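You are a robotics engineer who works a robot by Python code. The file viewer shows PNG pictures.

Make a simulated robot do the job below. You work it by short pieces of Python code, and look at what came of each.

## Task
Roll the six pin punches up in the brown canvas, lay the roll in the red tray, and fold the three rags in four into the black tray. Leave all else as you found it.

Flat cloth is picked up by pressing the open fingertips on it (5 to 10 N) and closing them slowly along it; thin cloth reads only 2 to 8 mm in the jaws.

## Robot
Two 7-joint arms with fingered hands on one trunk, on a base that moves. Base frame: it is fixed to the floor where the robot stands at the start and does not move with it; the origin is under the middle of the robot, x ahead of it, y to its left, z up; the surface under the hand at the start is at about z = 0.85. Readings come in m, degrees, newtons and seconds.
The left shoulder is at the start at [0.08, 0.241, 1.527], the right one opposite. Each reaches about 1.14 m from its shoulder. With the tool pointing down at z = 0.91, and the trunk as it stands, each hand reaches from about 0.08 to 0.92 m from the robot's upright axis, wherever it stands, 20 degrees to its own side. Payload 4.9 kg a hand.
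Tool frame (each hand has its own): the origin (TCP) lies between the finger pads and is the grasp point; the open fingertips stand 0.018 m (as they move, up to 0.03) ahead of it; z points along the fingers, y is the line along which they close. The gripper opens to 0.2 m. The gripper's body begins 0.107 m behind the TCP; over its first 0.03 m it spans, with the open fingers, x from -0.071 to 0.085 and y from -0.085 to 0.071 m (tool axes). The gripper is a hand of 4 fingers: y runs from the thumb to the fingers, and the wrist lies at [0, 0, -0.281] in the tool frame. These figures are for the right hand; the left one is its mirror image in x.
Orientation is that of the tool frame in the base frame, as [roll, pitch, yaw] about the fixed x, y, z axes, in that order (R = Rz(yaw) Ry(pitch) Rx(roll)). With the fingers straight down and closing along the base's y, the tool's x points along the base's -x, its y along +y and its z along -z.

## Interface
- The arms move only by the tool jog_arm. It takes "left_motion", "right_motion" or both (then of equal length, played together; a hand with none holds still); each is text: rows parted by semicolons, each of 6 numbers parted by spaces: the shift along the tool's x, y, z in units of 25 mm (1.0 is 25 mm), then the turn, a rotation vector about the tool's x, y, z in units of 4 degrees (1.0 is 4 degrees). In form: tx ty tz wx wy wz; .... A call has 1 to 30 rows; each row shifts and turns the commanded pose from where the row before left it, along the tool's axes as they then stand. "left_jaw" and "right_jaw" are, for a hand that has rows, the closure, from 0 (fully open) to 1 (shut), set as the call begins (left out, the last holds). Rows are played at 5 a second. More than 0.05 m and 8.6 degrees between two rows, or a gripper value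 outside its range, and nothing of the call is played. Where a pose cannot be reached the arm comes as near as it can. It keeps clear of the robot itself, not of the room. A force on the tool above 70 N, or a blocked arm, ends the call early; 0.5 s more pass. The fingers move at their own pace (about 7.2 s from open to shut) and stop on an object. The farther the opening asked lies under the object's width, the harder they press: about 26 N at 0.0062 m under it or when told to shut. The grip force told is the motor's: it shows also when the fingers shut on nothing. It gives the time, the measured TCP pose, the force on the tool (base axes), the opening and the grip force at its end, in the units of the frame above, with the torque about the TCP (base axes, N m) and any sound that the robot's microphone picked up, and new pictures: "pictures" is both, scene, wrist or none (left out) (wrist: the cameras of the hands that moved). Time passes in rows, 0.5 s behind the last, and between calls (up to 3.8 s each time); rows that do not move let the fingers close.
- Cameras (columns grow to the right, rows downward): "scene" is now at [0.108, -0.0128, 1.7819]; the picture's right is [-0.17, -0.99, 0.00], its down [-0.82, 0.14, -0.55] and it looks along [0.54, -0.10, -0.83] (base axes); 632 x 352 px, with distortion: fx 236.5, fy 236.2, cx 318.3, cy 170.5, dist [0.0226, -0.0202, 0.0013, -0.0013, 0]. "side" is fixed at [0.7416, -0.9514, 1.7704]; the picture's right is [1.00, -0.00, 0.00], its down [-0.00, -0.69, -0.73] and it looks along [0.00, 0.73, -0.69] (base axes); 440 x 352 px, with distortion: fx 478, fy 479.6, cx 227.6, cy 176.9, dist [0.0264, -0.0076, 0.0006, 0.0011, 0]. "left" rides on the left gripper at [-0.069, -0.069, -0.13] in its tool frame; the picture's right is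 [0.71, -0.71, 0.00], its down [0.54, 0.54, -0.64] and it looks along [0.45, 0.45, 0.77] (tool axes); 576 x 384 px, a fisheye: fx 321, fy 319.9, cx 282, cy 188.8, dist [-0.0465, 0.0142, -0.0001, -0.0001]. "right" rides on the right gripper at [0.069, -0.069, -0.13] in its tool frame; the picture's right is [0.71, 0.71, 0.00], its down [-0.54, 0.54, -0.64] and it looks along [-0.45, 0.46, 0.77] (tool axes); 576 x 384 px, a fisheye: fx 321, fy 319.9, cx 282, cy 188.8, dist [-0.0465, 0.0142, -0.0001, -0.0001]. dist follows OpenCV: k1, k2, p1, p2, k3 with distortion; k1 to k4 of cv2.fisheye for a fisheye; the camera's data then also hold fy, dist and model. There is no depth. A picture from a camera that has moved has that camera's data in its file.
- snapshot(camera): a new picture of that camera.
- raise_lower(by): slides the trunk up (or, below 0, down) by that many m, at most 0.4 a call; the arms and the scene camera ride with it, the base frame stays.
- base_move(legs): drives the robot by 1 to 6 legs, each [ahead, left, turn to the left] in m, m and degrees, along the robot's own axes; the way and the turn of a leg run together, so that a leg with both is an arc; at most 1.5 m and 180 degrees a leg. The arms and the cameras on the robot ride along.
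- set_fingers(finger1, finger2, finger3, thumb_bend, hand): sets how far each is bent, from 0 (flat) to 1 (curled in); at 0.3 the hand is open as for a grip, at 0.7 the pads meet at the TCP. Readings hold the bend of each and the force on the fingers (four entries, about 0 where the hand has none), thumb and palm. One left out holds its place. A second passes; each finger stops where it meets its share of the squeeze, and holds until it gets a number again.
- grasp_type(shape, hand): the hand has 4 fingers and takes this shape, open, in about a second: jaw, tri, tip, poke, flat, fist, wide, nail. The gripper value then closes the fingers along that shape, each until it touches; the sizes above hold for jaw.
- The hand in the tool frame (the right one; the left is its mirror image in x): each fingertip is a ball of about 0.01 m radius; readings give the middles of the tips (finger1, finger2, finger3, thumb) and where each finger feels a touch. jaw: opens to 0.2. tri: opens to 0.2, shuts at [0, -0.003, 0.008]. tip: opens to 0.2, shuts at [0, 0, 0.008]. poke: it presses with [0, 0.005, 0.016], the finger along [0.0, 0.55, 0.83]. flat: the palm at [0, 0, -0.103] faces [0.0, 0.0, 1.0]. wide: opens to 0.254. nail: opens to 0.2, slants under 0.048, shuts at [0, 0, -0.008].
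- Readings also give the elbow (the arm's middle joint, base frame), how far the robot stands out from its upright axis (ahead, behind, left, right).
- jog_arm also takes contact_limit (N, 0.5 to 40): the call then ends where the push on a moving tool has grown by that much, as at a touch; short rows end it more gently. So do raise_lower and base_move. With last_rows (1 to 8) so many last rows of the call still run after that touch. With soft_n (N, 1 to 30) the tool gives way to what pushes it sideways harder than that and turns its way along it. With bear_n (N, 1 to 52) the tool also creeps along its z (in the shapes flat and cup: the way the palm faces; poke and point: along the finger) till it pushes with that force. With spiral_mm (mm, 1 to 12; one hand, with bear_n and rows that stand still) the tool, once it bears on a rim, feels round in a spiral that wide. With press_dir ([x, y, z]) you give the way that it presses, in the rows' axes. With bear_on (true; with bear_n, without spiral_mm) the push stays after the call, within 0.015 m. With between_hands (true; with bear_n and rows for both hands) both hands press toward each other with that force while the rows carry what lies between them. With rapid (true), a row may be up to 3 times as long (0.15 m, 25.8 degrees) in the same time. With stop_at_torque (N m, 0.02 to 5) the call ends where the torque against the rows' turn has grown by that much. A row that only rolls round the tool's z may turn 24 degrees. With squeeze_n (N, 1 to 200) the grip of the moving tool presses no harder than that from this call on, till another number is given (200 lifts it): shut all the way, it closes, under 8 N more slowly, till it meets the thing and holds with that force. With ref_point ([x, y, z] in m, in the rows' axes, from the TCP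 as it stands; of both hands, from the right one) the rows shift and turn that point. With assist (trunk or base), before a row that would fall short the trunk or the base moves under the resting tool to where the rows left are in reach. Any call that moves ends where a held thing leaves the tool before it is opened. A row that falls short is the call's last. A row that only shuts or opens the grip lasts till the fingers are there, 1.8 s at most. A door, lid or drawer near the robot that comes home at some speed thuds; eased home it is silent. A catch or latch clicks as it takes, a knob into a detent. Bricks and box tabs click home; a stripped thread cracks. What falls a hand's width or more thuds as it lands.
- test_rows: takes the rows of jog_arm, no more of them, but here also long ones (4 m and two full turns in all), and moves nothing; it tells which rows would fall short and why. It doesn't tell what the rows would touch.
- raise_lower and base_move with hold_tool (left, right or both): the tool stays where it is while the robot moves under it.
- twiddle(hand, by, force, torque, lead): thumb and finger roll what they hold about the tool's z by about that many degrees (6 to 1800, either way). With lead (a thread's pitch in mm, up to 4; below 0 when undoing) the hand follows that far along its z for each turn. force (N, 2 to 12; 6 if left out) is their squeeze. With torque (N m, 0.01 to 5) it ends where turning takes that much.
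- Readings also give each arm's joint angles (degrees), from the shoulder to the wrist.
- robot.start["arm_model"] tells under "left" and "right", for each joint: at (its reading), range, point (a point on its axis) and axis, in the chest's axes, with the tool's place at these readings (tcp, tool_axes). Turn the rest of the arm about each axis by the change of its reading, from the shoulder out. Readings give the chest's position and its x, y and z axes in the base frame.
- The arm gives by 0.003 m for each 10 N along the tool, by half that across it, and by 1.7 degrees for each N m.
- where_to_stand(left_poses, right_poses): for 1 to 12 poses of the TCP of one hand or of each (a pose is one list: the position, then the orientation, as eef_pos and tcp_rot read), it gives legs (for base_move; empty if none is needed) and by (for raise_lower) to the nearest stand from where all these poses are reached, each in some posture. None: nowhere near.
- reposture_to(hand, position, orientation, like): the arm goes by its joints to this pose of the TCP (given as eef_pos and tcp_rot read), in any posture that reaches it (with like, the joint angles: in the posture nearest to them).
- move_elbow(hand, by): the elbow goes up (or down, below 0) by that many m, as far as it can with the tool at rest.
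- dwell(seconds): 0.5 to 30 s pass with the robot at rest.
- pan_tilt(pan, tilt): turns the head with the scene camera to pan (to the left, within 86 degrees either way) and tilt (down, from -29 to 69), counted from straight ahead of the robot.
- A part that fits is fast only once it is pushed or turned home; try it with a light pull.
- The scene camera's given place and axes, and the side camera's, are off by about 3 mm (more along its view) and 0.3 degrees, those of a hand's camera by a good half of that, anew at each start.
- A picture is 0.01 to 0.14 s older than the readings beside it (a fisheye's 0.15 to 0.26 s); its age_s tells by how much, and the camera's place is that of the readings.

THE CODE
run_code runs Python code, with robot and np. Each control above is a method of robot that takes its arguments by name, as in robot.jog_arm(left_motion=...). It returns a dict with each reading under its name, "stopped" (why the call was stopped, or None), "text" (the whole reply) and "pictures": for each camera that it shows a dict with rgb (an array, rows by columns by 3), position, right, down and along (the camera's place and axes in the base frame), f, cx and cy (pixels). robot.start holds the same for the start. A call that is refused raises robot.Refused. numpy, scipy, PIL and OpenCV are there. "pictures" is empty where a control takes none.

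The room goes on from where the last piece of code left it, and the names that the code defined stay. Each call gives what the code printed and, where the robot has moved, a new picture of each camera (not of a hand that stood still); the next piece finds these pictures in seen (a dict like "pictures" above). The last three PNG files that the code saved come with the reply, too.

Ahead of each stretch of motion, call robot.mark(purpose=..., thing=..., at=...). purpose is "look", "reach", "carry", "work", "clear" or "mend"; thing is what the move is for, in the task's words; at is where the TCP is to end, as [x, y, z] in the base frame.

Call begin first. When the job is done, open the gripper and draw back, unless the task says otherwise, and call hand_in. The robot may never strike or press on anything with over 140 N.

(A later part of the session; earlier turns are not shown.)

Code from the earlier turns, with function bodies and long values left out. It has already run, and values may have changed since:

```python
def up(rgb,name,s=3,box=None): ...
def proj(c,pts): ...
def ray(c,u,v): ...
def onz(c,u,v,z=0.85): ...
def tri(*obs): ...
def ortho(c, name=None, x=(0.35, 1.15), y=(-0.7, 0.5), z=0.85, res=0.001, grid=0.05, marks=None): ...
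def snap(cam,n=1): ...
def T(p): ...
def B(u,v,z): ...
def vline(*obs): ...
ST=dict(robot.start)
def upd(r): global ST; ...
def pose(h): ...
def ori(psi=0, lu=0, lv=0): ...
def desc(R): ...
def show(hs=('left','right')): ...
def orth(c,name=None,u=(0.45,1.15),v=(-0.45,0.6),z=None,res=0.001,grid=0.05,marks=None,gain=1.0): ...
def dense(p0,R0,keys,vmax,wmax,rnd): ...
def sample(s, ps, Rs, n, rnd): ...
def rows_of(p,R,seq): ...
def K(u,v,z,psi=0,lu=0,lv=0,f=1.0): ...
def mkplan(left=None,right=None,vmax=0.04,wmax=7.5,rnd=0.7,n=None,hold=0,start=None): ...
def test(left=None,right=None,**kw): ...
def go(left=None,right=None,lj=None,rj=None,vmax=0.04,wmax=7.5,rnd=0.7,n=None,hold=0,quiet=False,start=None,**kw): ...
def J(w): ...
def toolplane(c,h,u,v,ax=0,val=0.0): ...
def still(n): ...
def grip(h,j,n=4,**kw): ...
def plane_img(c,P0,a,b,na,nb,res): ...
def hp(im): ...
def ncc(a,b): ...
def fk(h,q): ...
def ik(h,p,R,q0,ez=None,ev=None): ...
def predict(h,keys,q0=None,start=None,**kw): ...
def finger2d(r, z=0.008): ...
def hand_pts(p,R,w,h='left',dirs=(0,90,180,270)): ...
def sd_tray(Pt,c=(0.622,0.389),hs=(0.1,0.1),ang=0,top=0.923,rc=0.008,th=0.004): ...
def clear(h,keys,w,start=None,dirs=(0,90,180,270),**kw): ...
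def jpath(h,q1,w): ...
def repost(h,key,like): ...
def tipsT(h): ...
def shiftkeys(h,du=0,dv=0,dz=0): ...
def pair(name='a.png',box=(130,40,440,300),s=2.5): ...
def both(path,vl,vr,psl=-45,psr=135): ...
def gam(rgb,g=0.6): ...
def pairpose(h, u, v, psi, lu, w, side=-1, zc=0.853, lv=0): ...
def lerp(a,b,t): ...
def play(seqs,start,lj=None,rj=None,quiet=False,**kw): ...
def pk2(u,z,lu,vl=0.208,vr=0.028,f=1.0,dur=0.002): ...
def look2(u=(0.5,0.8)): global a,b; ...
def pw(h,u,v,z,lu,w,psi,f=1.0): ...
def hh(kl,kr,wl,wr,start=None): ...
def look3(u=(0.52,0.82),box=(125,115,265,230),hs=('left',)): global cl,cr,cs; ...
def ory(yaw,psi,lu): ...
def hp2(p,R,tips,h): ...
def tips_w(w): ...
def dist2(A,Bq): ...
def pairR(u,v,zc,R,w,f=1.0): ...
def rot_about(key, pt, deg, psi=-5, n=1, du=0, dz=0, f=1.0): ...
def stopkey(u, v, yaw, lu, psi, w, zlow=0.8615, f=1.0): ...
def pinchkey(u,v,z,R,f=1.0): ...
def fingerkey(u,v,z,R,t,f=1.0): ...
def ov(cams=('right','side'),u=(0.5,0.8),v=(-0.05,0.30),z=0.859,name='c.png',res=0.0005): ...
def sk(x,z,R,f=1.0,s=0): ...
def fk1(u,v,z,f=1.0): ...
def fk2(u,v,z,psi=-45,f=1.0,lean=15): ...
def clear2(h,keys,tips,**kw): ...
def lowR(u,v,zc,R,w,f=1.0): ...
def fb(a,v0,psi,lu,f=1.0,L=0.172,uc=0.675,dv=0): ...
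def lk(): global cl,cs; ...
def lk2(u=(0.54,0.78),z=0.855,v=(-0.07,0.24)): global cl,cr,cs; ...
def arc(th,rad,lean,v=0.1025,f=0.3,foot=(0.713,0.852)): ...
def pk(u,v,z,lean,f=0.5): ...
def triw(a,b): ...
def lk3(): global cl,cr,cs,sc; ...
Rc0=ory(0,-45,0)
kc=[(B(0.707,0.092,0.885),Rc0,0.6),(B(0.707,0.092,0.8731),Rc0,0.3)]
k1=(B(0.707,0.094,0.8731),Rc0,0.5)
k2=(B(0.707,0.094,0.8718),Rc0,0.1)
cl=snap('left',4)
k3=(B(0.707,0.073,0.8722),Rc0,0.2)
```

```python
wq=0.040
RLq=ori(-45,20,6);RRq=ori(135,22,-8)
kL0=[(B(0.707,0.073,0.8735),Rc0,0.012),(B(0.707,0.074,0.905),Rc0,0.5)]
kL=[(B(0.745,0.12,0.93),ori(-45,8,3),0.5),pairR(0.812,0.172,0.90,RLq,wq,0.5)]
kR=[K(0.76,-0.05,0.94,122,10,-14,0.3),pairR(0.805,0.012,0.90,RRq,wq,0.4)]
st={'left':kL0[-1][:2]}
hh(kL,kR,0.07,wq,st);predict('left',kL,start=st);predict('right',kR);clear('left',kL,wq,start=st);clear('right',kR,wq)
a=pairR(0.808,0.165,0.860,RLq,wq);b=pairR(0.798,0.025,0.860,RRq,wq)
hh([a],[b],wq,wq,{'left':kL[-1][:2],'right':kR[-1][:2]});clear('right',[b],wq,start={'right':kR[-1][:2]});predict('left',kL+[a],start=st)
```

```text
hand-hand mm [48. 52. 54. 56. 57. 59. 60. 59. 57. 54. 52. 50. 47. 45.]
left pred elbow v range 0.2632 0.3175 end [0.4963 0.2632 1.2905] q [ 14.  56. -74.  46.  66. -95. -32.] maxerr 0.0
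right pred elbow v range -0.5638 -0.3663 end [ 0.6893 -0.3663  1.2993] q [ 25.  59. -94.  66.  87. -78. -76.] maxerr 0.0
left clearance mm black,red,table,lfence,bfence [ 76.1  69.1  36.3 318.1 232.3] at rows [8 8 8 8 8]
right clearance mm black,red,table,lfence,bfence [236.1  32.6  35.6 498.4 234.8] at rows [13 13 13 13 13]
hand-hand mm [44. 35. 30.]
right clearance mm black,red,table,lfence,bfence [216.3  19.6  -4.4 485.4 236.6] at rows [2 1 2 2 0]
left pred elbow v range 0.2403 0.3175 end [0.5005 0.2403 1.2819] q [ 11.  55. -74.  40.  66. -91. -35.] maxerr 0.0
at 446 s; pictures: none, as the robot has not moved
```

```python
robot.mark(purpose='clear',thing='pin punches',at=list(map(float,kL0[-1][0])))
r=go(left=kL0,lj=J(0.092),start={'left':k3[:2]},quiet=True)
robot.mark(purpose='reach',thing='brown canvas',at=list(map(float,a[0])))
r=go(left=kL,right=kR,lj=J(wq),rj=J(wq))
lk2(u=(0.66,0.88));print(tipsT('left'),tipsT('right'))
```

```text
t 451.3 stopped None
left uvz [0.7961 0.1734 0.9154] psi,lu,lv [-44.9  19.8   5.9] F [0.6, -2.0, -0.4] w 0.0393 grip 0.0 ff [0.1, 0.1, 0.0, 0.1, 0.1, 0.1] 
    elbow [0.4893 0.2719 1.285 ] q [15.6, 55.6, -74.1, 50.1, 64.5, -96.5, -30.2]
right uvz [0.7893 0.0108 0.9154] psi,lu,lv [134.7  21.7  -7.7] F [-0.3, 2.4, 1.0] w 0.0399 grip 0.1 ff [0.1, 0.0, 0.0, 0.0, 0.0, 0.0] 
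    elbow [ 0.6917 -0.3723  1.301 ] q [25.9, 60.0, -95.3, 68.7, 86.5, -77.9, -74.4]
    err left [0.0013 0.0002 0.0007] 0.21 rows 14
    err right [0.001  0.0004 0.0001] 0.51 rows 14
    ["left joints allow a turn about the tool's z of: [140.0, -210.0]", "right joints allow a turn about the tool's z of: [250.0, -90.0]", 'stops so far: 1']
[array([0.7746, 0.1528, 0.9167]), array([0.8142, 0.1516, 0.9033]), array([0.8118, 0.1927, 0.8989]), array([0.773 , 0.1944, 0.9126])] [array([ 0.7656, -0.0099,  0.913 ]), array([0.7671, 0.0322, 0.9186]), array([0.806 , 0.0321, 0.9032]), array([ 0.8048, -0.0084,  0.8974])]
at 451 s; pictures: scene, right, left, side, a.png, c.png
```

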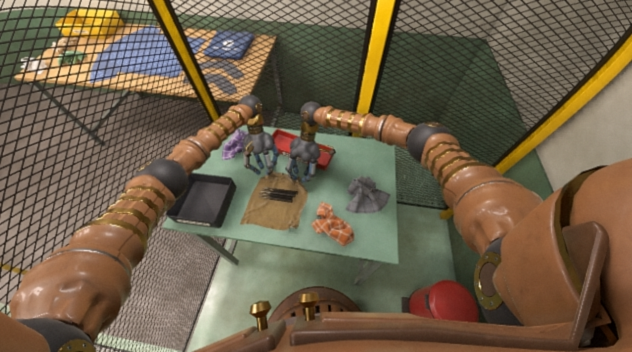

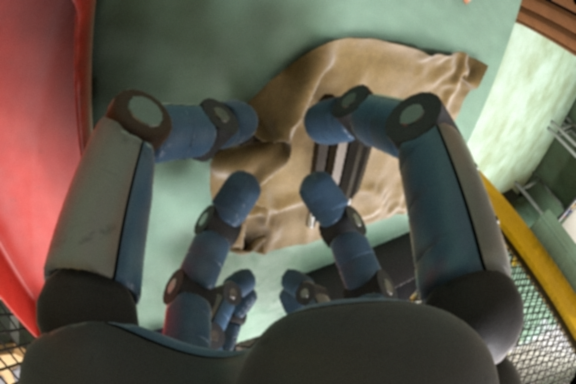

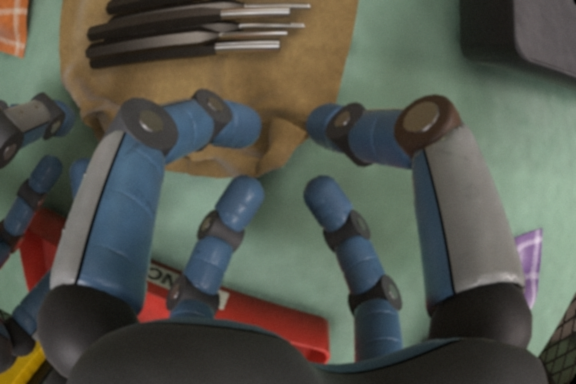

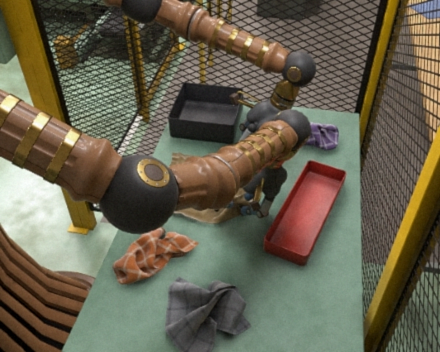

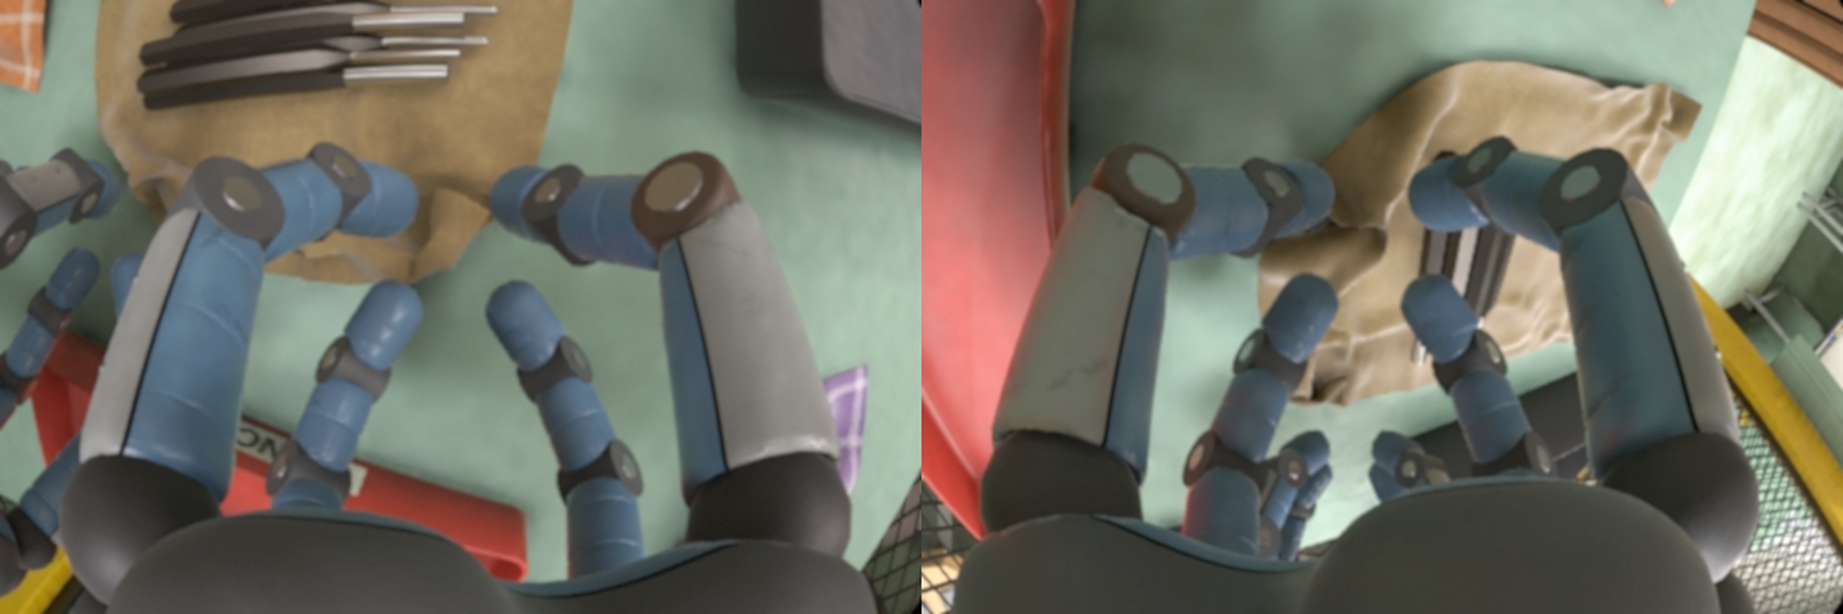

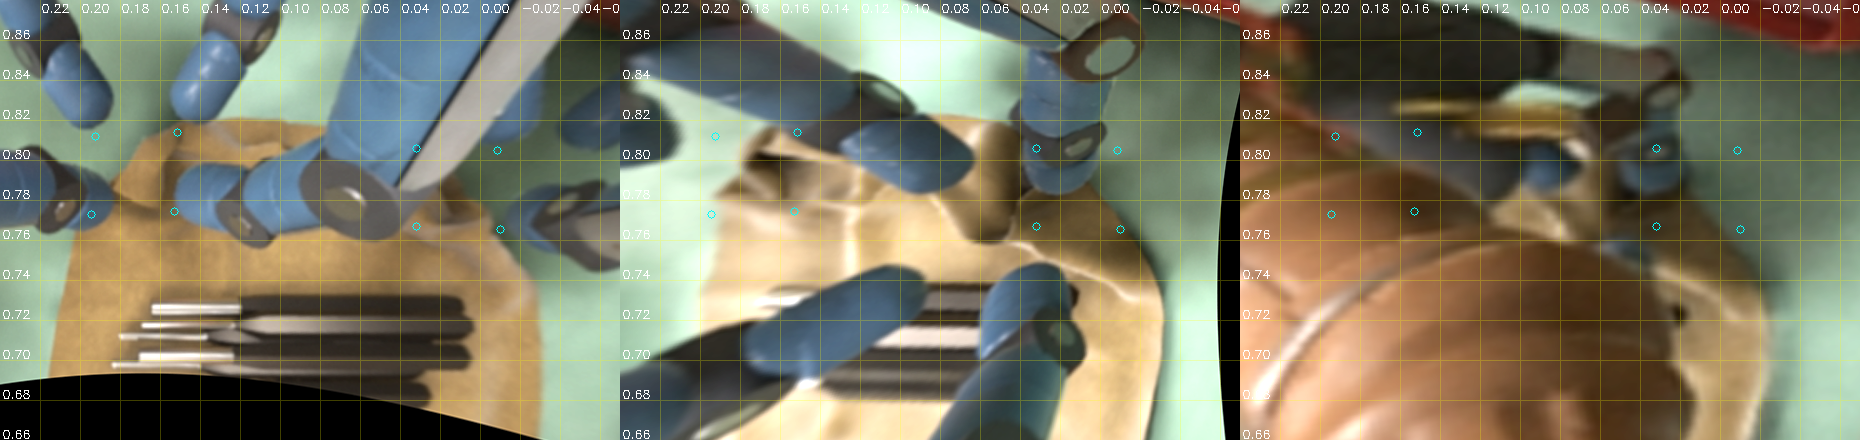

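```python
RRp=ori(135,20,0);RLp=ori(-45,20,0)
kR=[lowR(0.795,0.027,0.878,RRq,wq,0.7),lowR(0.795,0.027,0.8602,RRq,wq,0.3),lowR(0.805,-0.008,0.8602,RRq,wq,0.3),pairR(0.805,0.012,0.8602,RRp,wq,0.6)]
hh(None,kR,wq,wq);clear('right',kR,wq)
kL=[pairR(0.808,0.152,0.878,RLp,wq,0.7),pairR(0.807,0.149,0.8602,RLp,wq,0.3)]
hh(kL,None,wq,wq,{'right':kR[-1][:2]});predict('left',kL)
print([np.round(T(kR[-1][0]+RRp.apply(t)),4) for t in tips_w(wq)])
```

```text
hand-hand mm [41. 29. 21. 24. 33. 43. 51. 53. 50. 49.]
right clearance mm black,red,table,lfence,bfence [197.2  11.7  -1.3 464.4 236. ] at rows [3 7 7 2 6]
hand-hand mm [41. 27. 18. 14. 13.]
left pred elbow v range 0.2324 0.2608 end [0.5037 0.2324 1.2772] q [  9.  55. -76.  44.  62. -93. -28.] maxerr 0.0
[array([ 0.7651, -0.0092,  0.8747]), array([0.7651, 0.0332, 0.8747]), array([0.805 , 0.0332, 0.8602]), array([ 0.805 , -0.0092,  0.8602])]
at 451 s; pictures: none, as the robot has not moved
```

```python
robot.mark(purpose='work',thing='brown canvas',at=list(map(float,kR[-1][0])))
r=go(right=kR);KRs=kR[-1]
lk2(u=(0.66,0.88));print(tipsT('right'))
```

```text
t 453.7 stopped None
right uvz [0.788  0.0131 0.8763] psi,lu,lv [135.2  19.9   0. ] F [0.8, 2.7, 5.0] w 0.0409 grip 0.0 ff [0.0, 0.0, 0.0, 0.0, 3.0, 0.0] 
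    elbow [ 0.6879 -0.3232  1.299 ] q [18.6, 59.8, -96.8, 60.6, 84.0, -79.1, -74.0]
    err right [0.0002 0.0011 0.0013] 0.25 rows 10
    ["right joints allow a turn about the tool's z of: [250.0, -90.0]", 'stops so far: 1']
[array([ 0.765 , -0.0085,  0.8759]), array([0.765 , 0.0339, 0.876 ]), array([0.8044, 0.0332, 0.8619]), array([ 0.8056, -0.0074,  0.863 ])]
at 454 s; pictures: scene, right, side, a.png, c.png
```

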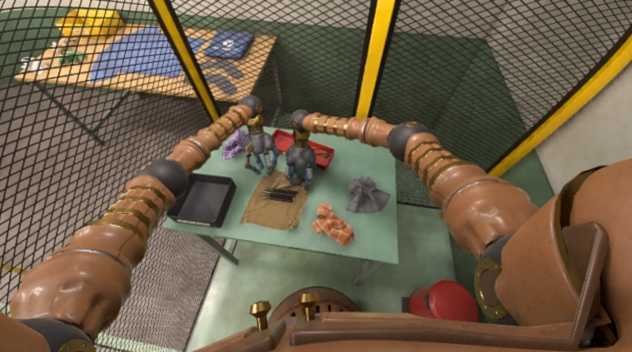

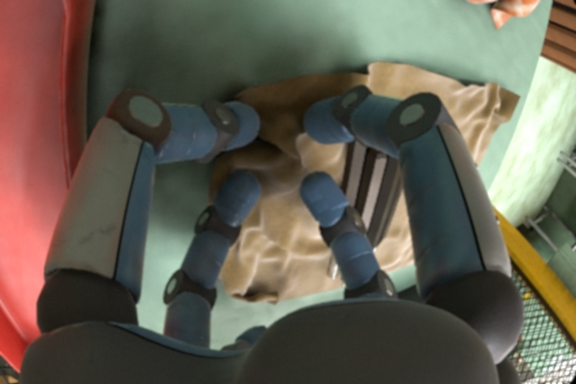

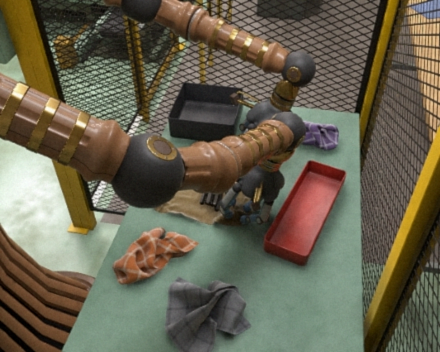

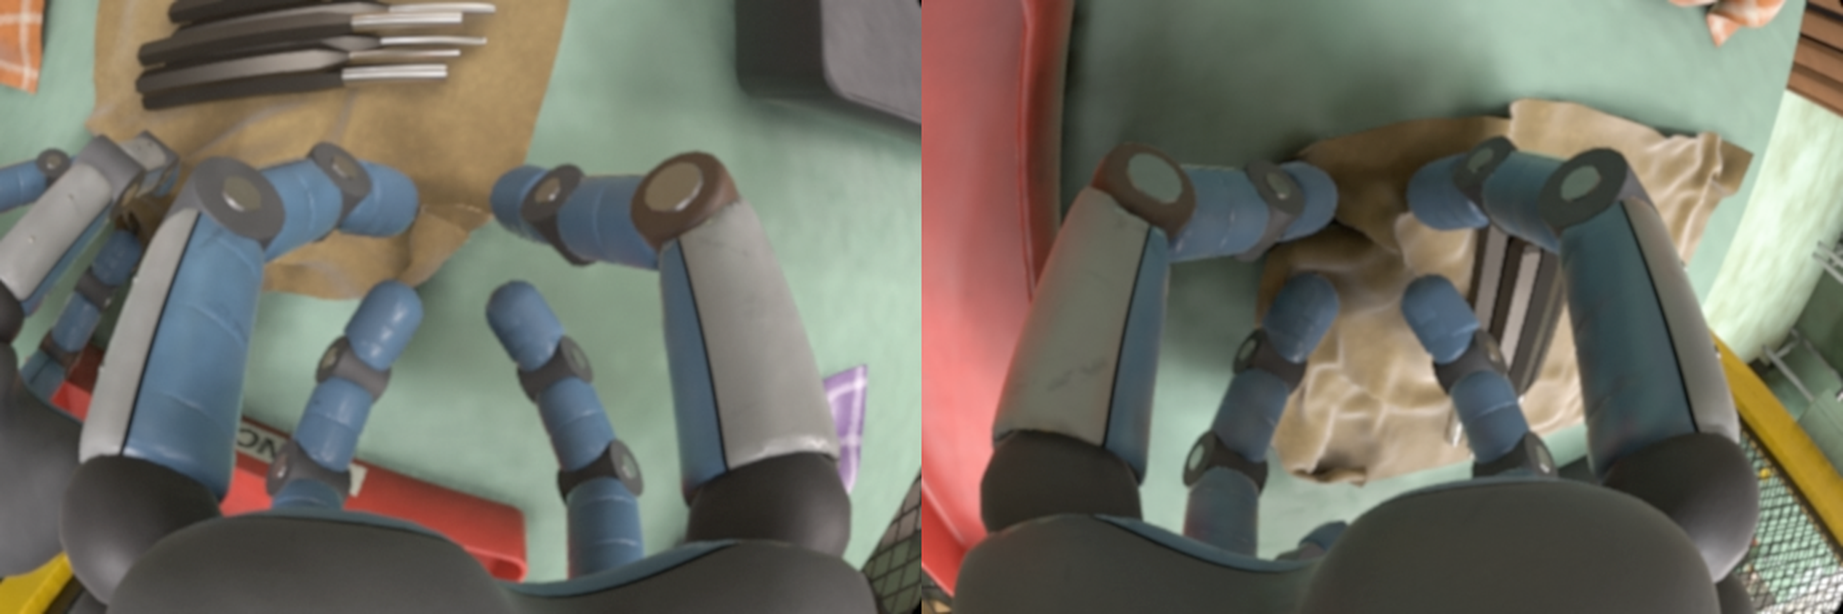

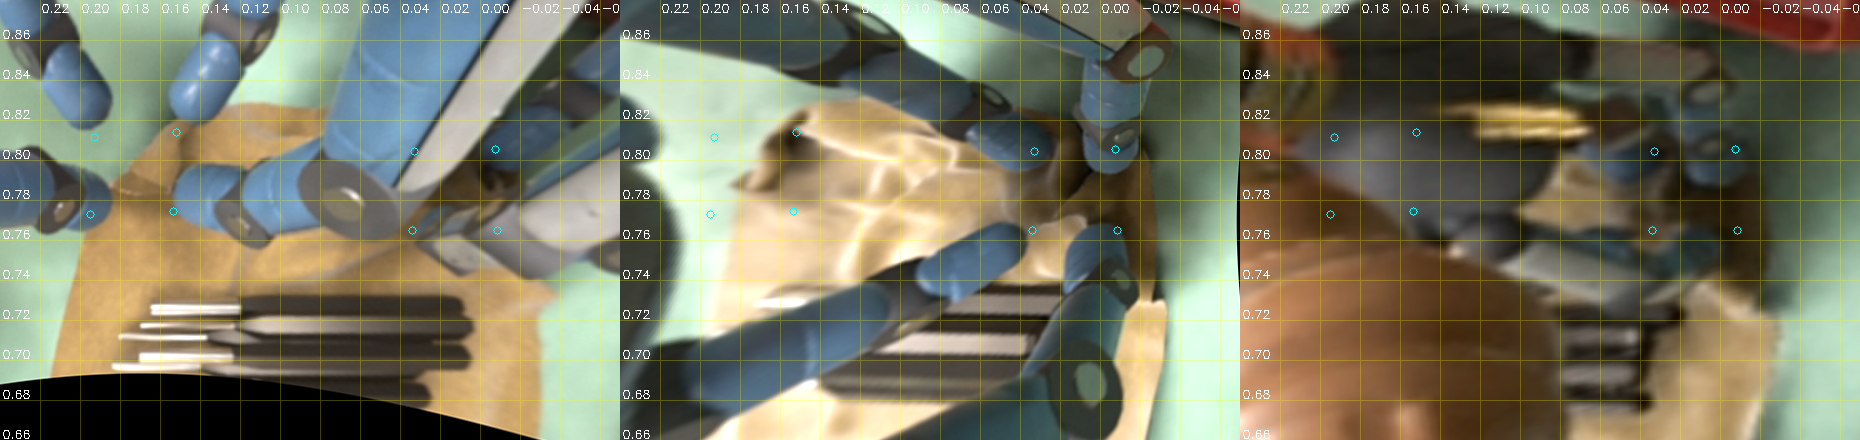

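```python
show(['left','right'])
print(tipsT('left')); print(tipsT('right'))
lk3()
```

```text
t 453.7 stopped None
left uvz [0.7959 0.1739 0.9148] psi,lu,lv [-44.9  19.8   5.8] F [0.1, -1.9, -0.7] w 0.0393 grip 0.0 ff [0.1, 0.1, 0.0, 0.1, 0.0, 0.0] 
    elbow [0.4893 0.2719 1.285 ] q [15.5, 55.5, -74.2, 49.9, 64.5, -96.4, -30.3]
right uvz [0.788  0.0131 0.8763] psi,lu,lv [135.2  19.9   0. ] F [0.8, 2.7, 5.0] w 0.0409 grip 0.0 ff [0.0, 0.0, 0.0, 0.0, 3.0, 0.0] 
    elbow [ 0.6879 -0.3232  1.299 ] q [18.6, 59.8, -96.8, 60.6, 84.0, -79.1, -74.0]
[array([0.7744, 0.1533, 0.916 ]), array([0.814 , 0.1521, 0.9027]), array([0.8117, 0.1932, 0.8983]), array([0.7728, 0.1949, 0.912 ])]
[array([ 0.765 , -0.0085,  0.8759]), array([0.765 , 0.0339, 0.876 ]), array([0.8044, 0.0332, 0.8619]), array([ 0.8056, -0.0074,  0.863 ])]
at 454 s; pictures: a.png, b.png, c.png
```

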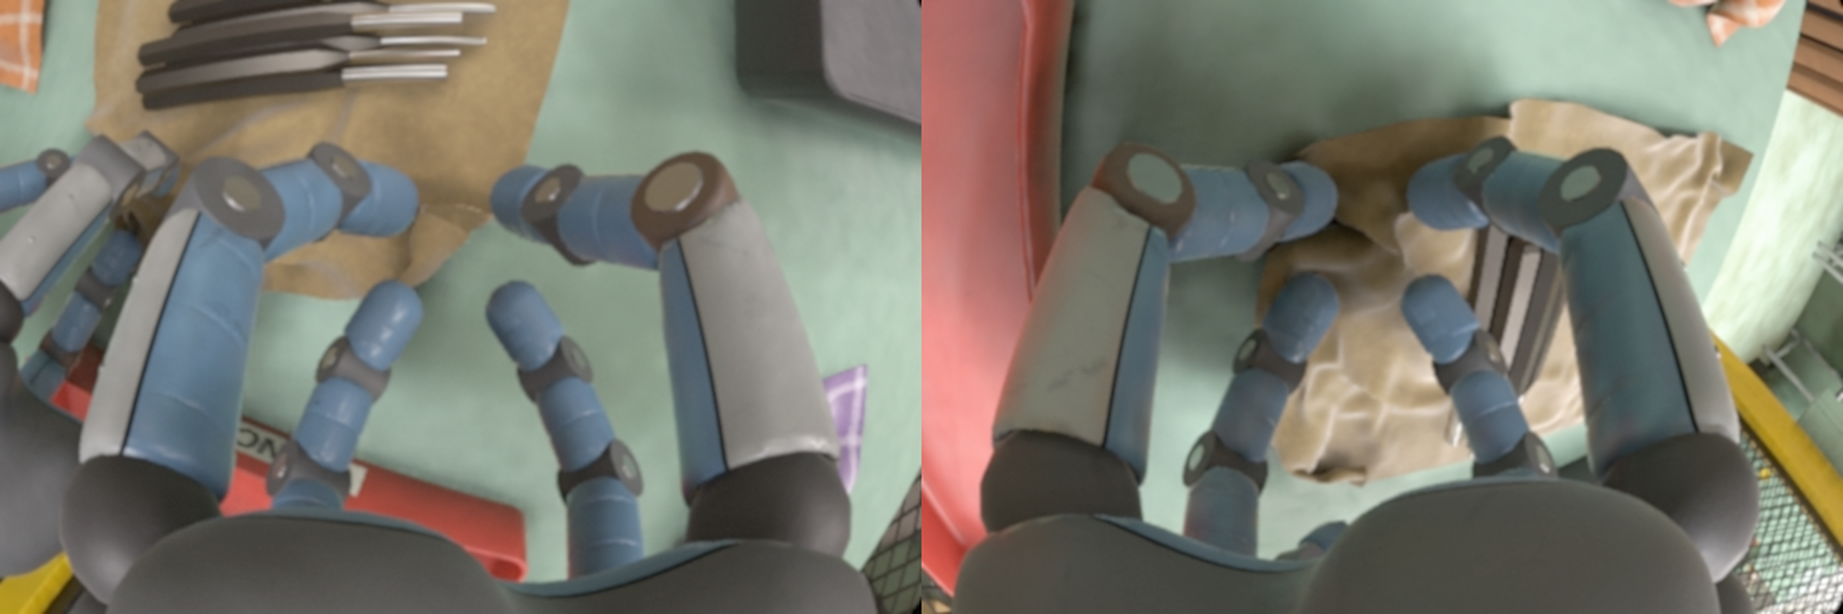

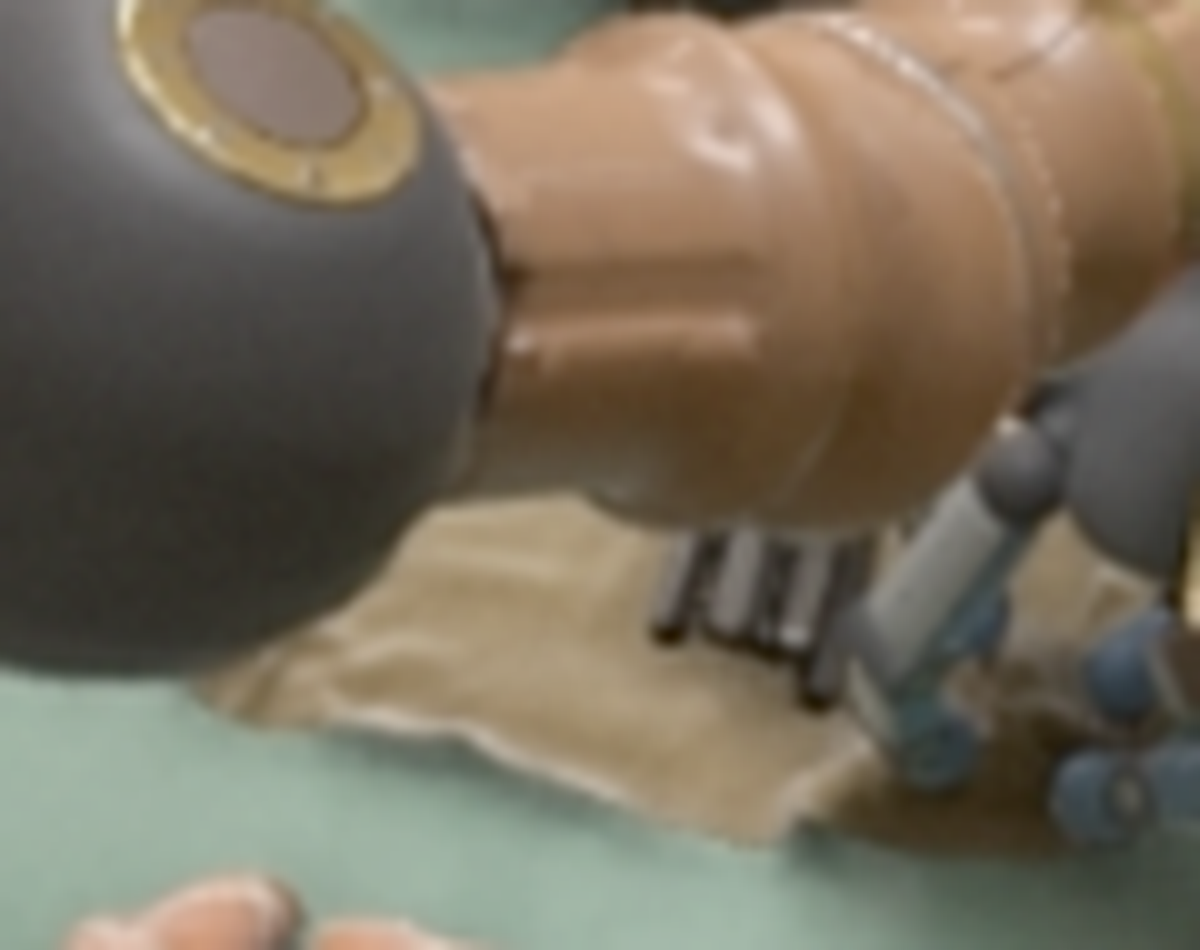

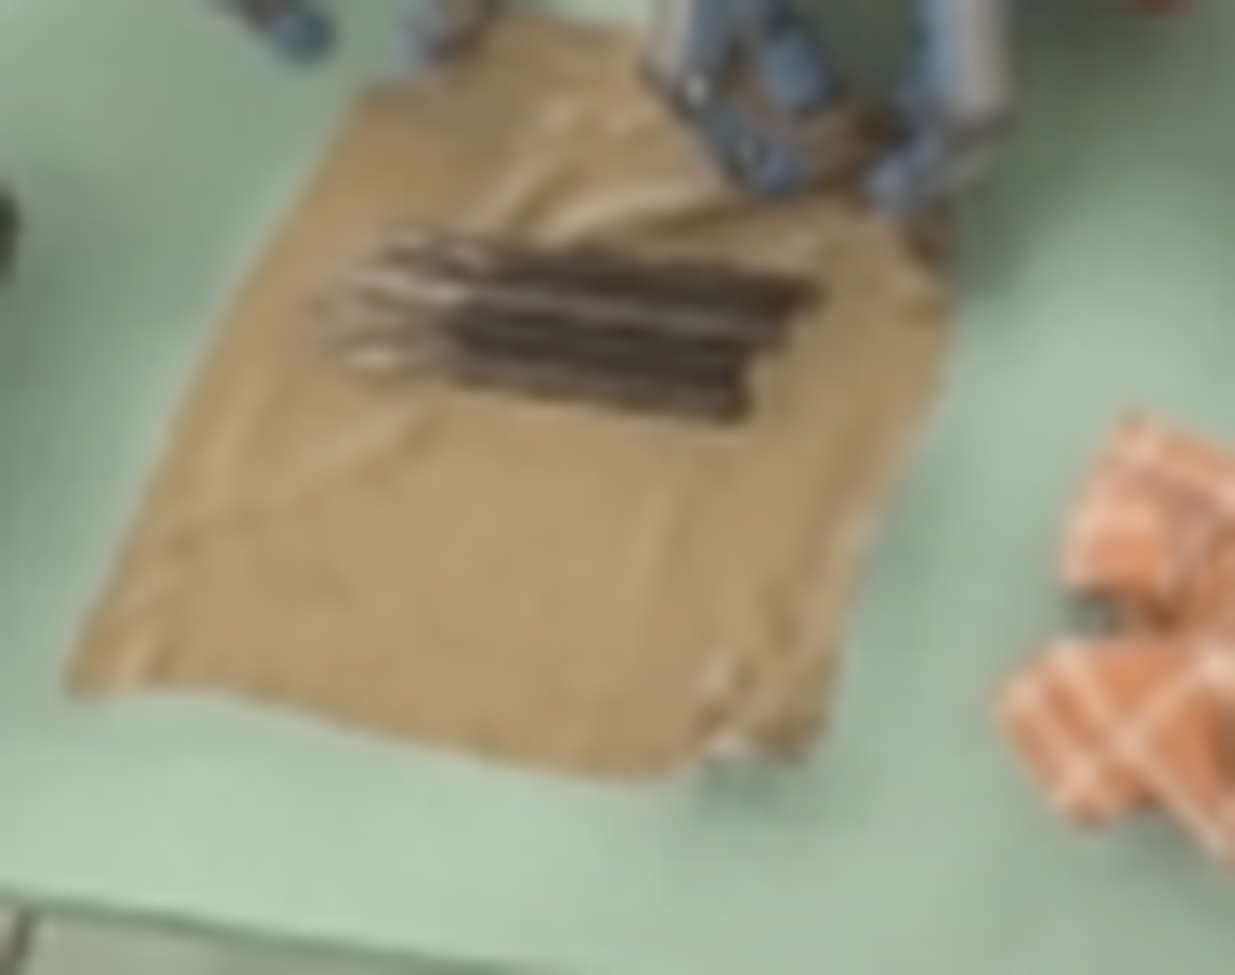

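```python
lk2(u=(0.66,0.88),z=0.854,v=(-0.07,0.24))
```

```text
at 454 s; pictures: a.png, c.png
```

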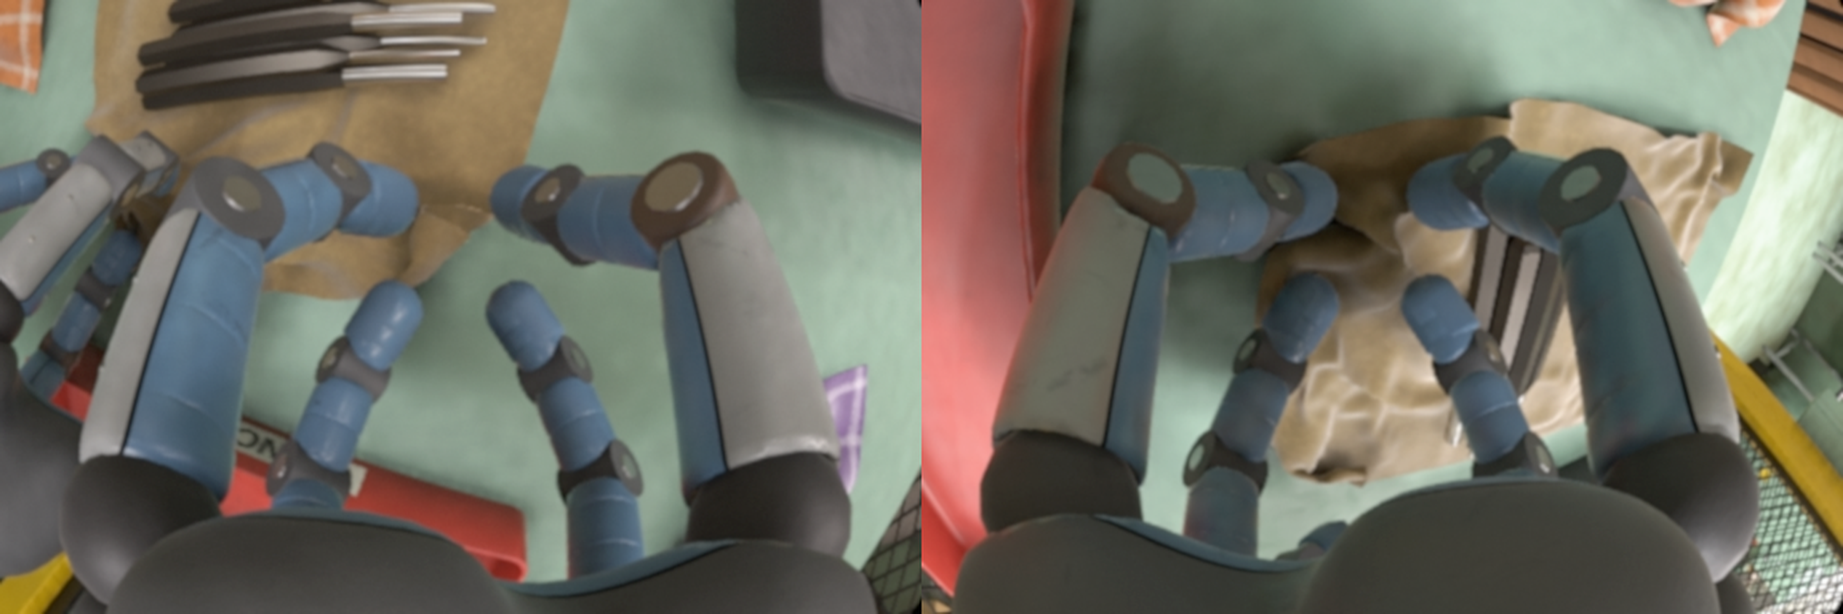

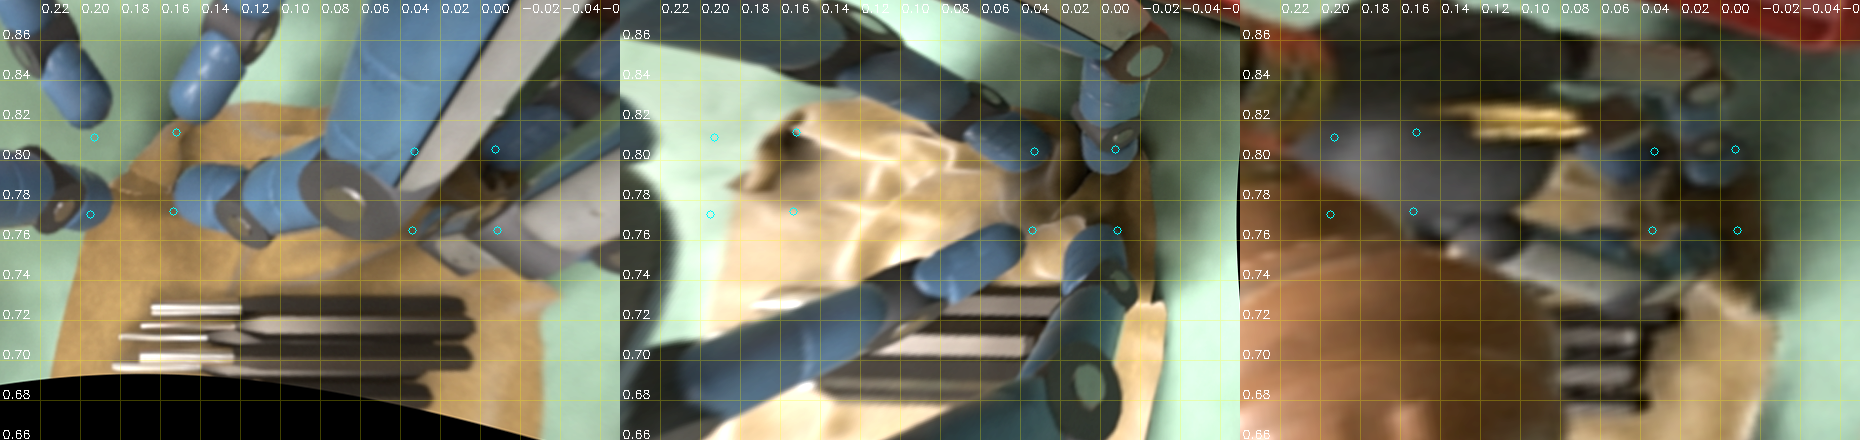

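```python
print(KRs[0], T(KRs[0]))
KRc=pairR(0.805,0.012,0.8602,RRp,0.002)
print(T(KRc[0]))
RRo=ori(135,20,-10)
pc=KRc[0]+KRc[1].apply([0,0,0.008]); print('pinch centre',T(pc))
KRo=pinchkey(*(T(pc)+[0,0,0.002]),RRo)
KLd=pairR(0.807,0.134,0.8602,RLp,wq)
KLa=(KLd[0]+np.array([0,0,0.015]),RLp,1.0)
st={'right':(KRc[0],KRc[1]),'left':pose('left')}
hh([KLa,KLd],[KRo],wq,0.002,start=st)
clear('left',[KLa,KLd],wq)
clear('right',[KRo],0.002,start=st)
print(predict('left',[KLa,KLd]))
```

```text
[ 0.77725249 -0.12905417  0.87497288] [0.7878 0.012  0.875 ]
[0.8004 0.012  0.8704]
pinch centre [0.7977 0.012  0.8629]
hand-hand mm [45. 30. 16. 15.]
left clearance mm black,red,table,lfence,bfence [ 81.7  43.8  -1.3 328.7 232.9] at rows [0 3 3 0 0]
right clearance mm black,red,table,lfence,bfence [232.3   7.4  -1.2 496.6 226.4] at rows [0 3 0 0 3]
left pred elbow v range 0.2253 0.2601 end [0.5055 0.2253 1.2772] q [  8.  55. -76.  44.  62. -93. -27.] maxerr 0.0
[  8.13695453  54.56856756 -76.09834768  44.05562191  61.69448211
 -92.71692675 -27.22606245]
at 454 s; pictures: none, as the robot has not moved
```

```python
robot.mark(purpose='reach',thing='brown canvas',at=[float(x) for x in KRc[0]])
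r=go(right=[KRc],rj=1.0,n=8,hold=3,rnd=0.3,start={'right':(KRs[0],KRs[1])})
print(tipsT('right'))
lk2(u=(0.66,0.88),z=0.854)
```

```text
t 455.9 stopped None
right uvz [0.8013 0.0131 0.8744] psi,lu,lv [1.352e+02 2.000e+01 1.000e-01] F [-3.3, 2.3, 12.9] w 0.0 grip 26.2 ff [0.1, 0.1, 0.0, 0.1, 0.0, 0.1] 
    elbow [ 0.6881 -0.313   1.301 ] q [17.1, 59.9, -95.7, 56.9, 84.5, -79.3, -76.5]
    err right [0.0008 0.0011 0.004 ] 0.23 rows 11
    ["right joints allow a turn about the tool's z of: [250.0, -90.0]", 'stops so far: 1']
[array([0.7899, 0.007 , 0.8655]), array([0.7876, 0.0192, 0.8653]), array([0.7995, 0.0203, 0.8621]), array([0.8021, 0.0082, 0.862 ])]
at 456 s; pictures: scene, right, side, a.png, c.png
```

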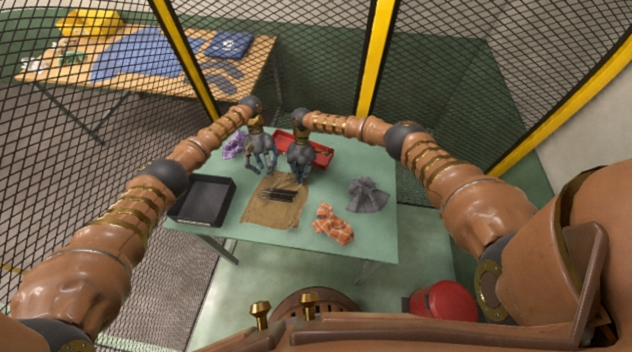

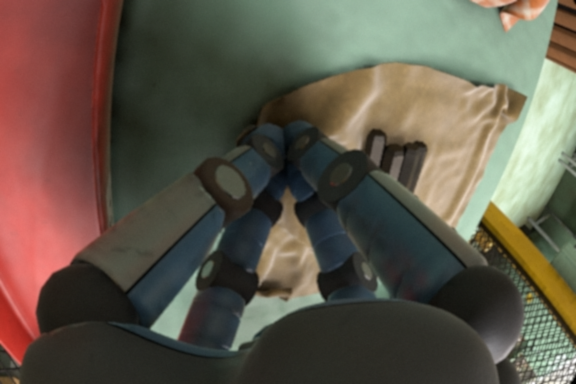

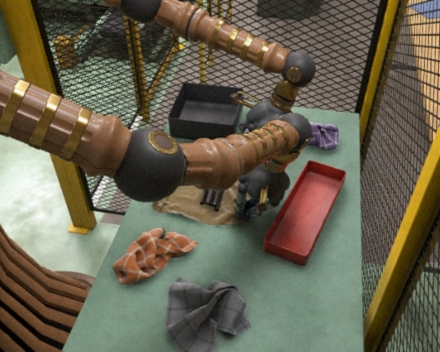

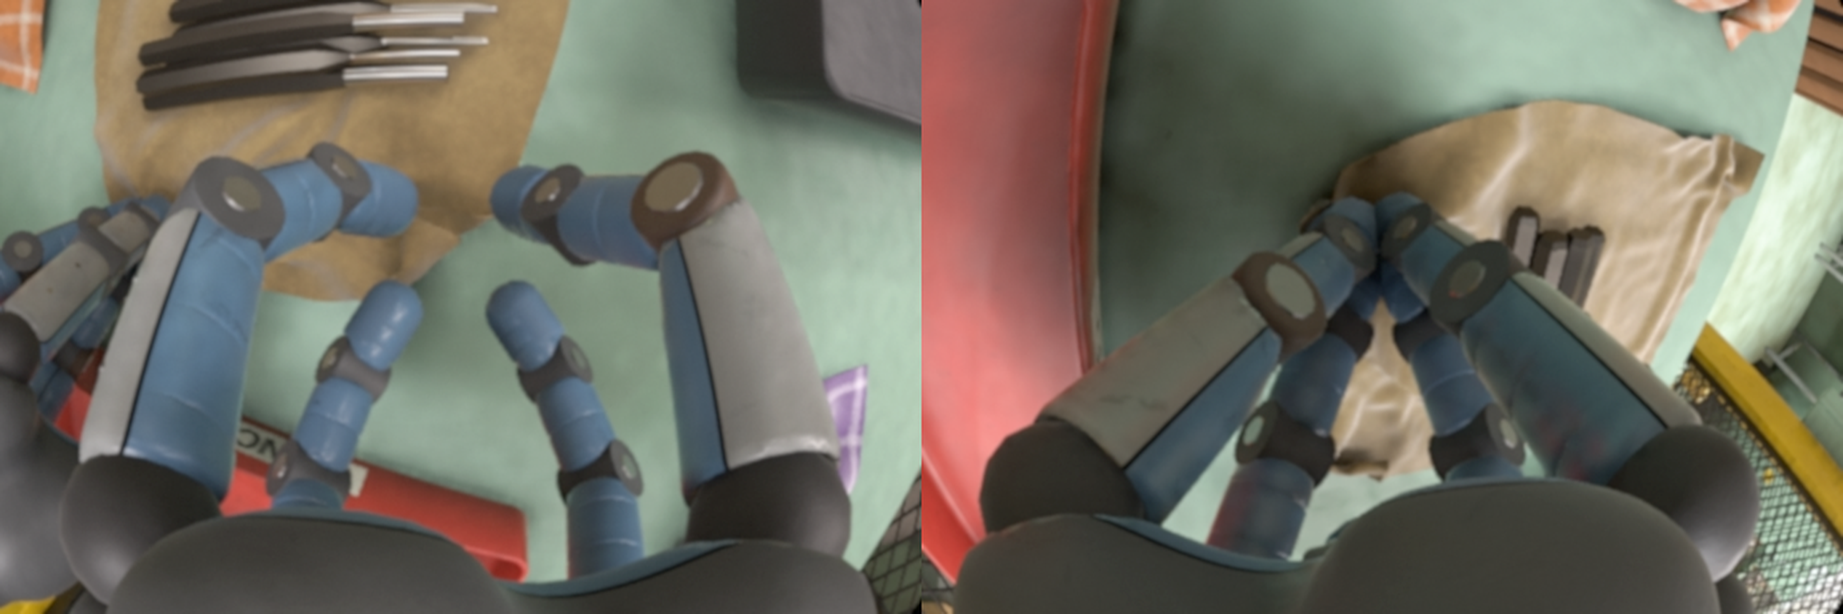

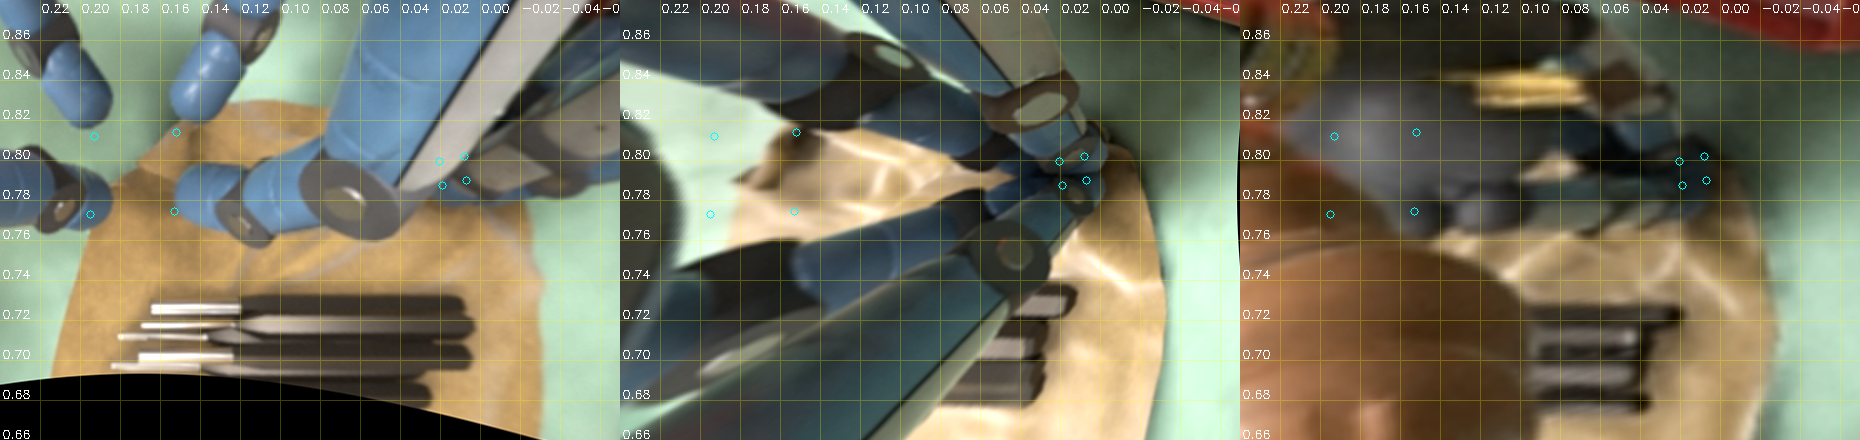

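```python
RRo=ori(135,14,-12)
pcR=np.mean(tipsT('right'),0);print(pcR)
KRo=pinchkey(0.798,0.012,0.866,RRo)
KLd=pairR(0.806,0.131,0.8604,RLp,wq)
KLa=(KLd[0]+np.array([0,0,0.016]),RLp,1.0)
st={'right':(KRc[0],KRc[1]),'left':pose('left')}
hh([KLa,KLd],[KRo],wq,0.002,start=st)
clear('right',[KRo],0.002,start=st)
pl=mkplan([KLa,KLd],[KRo],start=st,vmax=0.015,n=7)
print(len(pl['left'][0]))
```

```text
[0.794775 0.013675 0.863725]
hand-hand mm [45. 28. 15. 15.]
right clearance mm black,red,table,lfence,bfence [232.4  10.   -1.  497.4 228.9] at rows [0 0 0 0 0]
7
at 456 s; pictures: none, as the robot has not moved
```

```python
robot.mark(purpose='reach',thing='brown canvas',at=[float(x) for x in KLd[0]])
r=go(left=[KLa,KLd],right=[KRo],start=st,vmax=0.015,n=7)
print(tipsT('left'), ST['left_touch'])
lk2(u=(0.66,0.88),z=0.854)
```

```text
t 457.8 stopped None
left uvz [0.7881 0.1304 0.8764] psi,lu,lv [-45.3  19.8  -0.2] F [0.4, -2.4, 1.8] w 0.0393 grip 0.0 ff [0.0, 0.0, 0.0, 0.0, 0.0, 0.0] 
    elbow [0.499 0.235 1.276] q [10.0, 54.4, -77.9, 47.9, 62.1, -93.1, -25.2]
right uvz [0.8004 0.01   0.8751] psi,lu,lv [135.4  14.1 -11.8] F [1.6, 2.8, 5.3] w 0.0 grip 25.6 ff [0.0, 0.0, 0.0, 0.0, 0.1, 0.0] 
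    elbow [ 0.6772 -0.3932  1.282 ] q [29.3, 57.2, -98.0, 71.5, 78.7, -68.9, -74.3]
    err left [-0.0007 -0.0006  0.0012] 0.34 rows 7
    err right [ 0.0005 -0.0004  0.0015] 0.4 rows 7
    ["left joints allow a turn about the tool's z of: [140.0, -200.0]", "right joints allow a turn about the tool's z of: [250.0, -90.0]", 'stops so far: 1']
[array([0.766 , 0.1103, 0.8756]), array([0.8056, 0.1095, 0.8621]), array([0.8047, 0.1509, 0.8622]), array([0.7655, 0.1521, 0.8758])] [[-0.0417, 0.0032, 0.0153], [-0.003, 0.04, 0.0136], [0.0406, -0.0026, 0.0137], [0.0041, -0.0409, 0.013]]
at 458 s; pictures: scene, right, left, side, a.png, c.png
```

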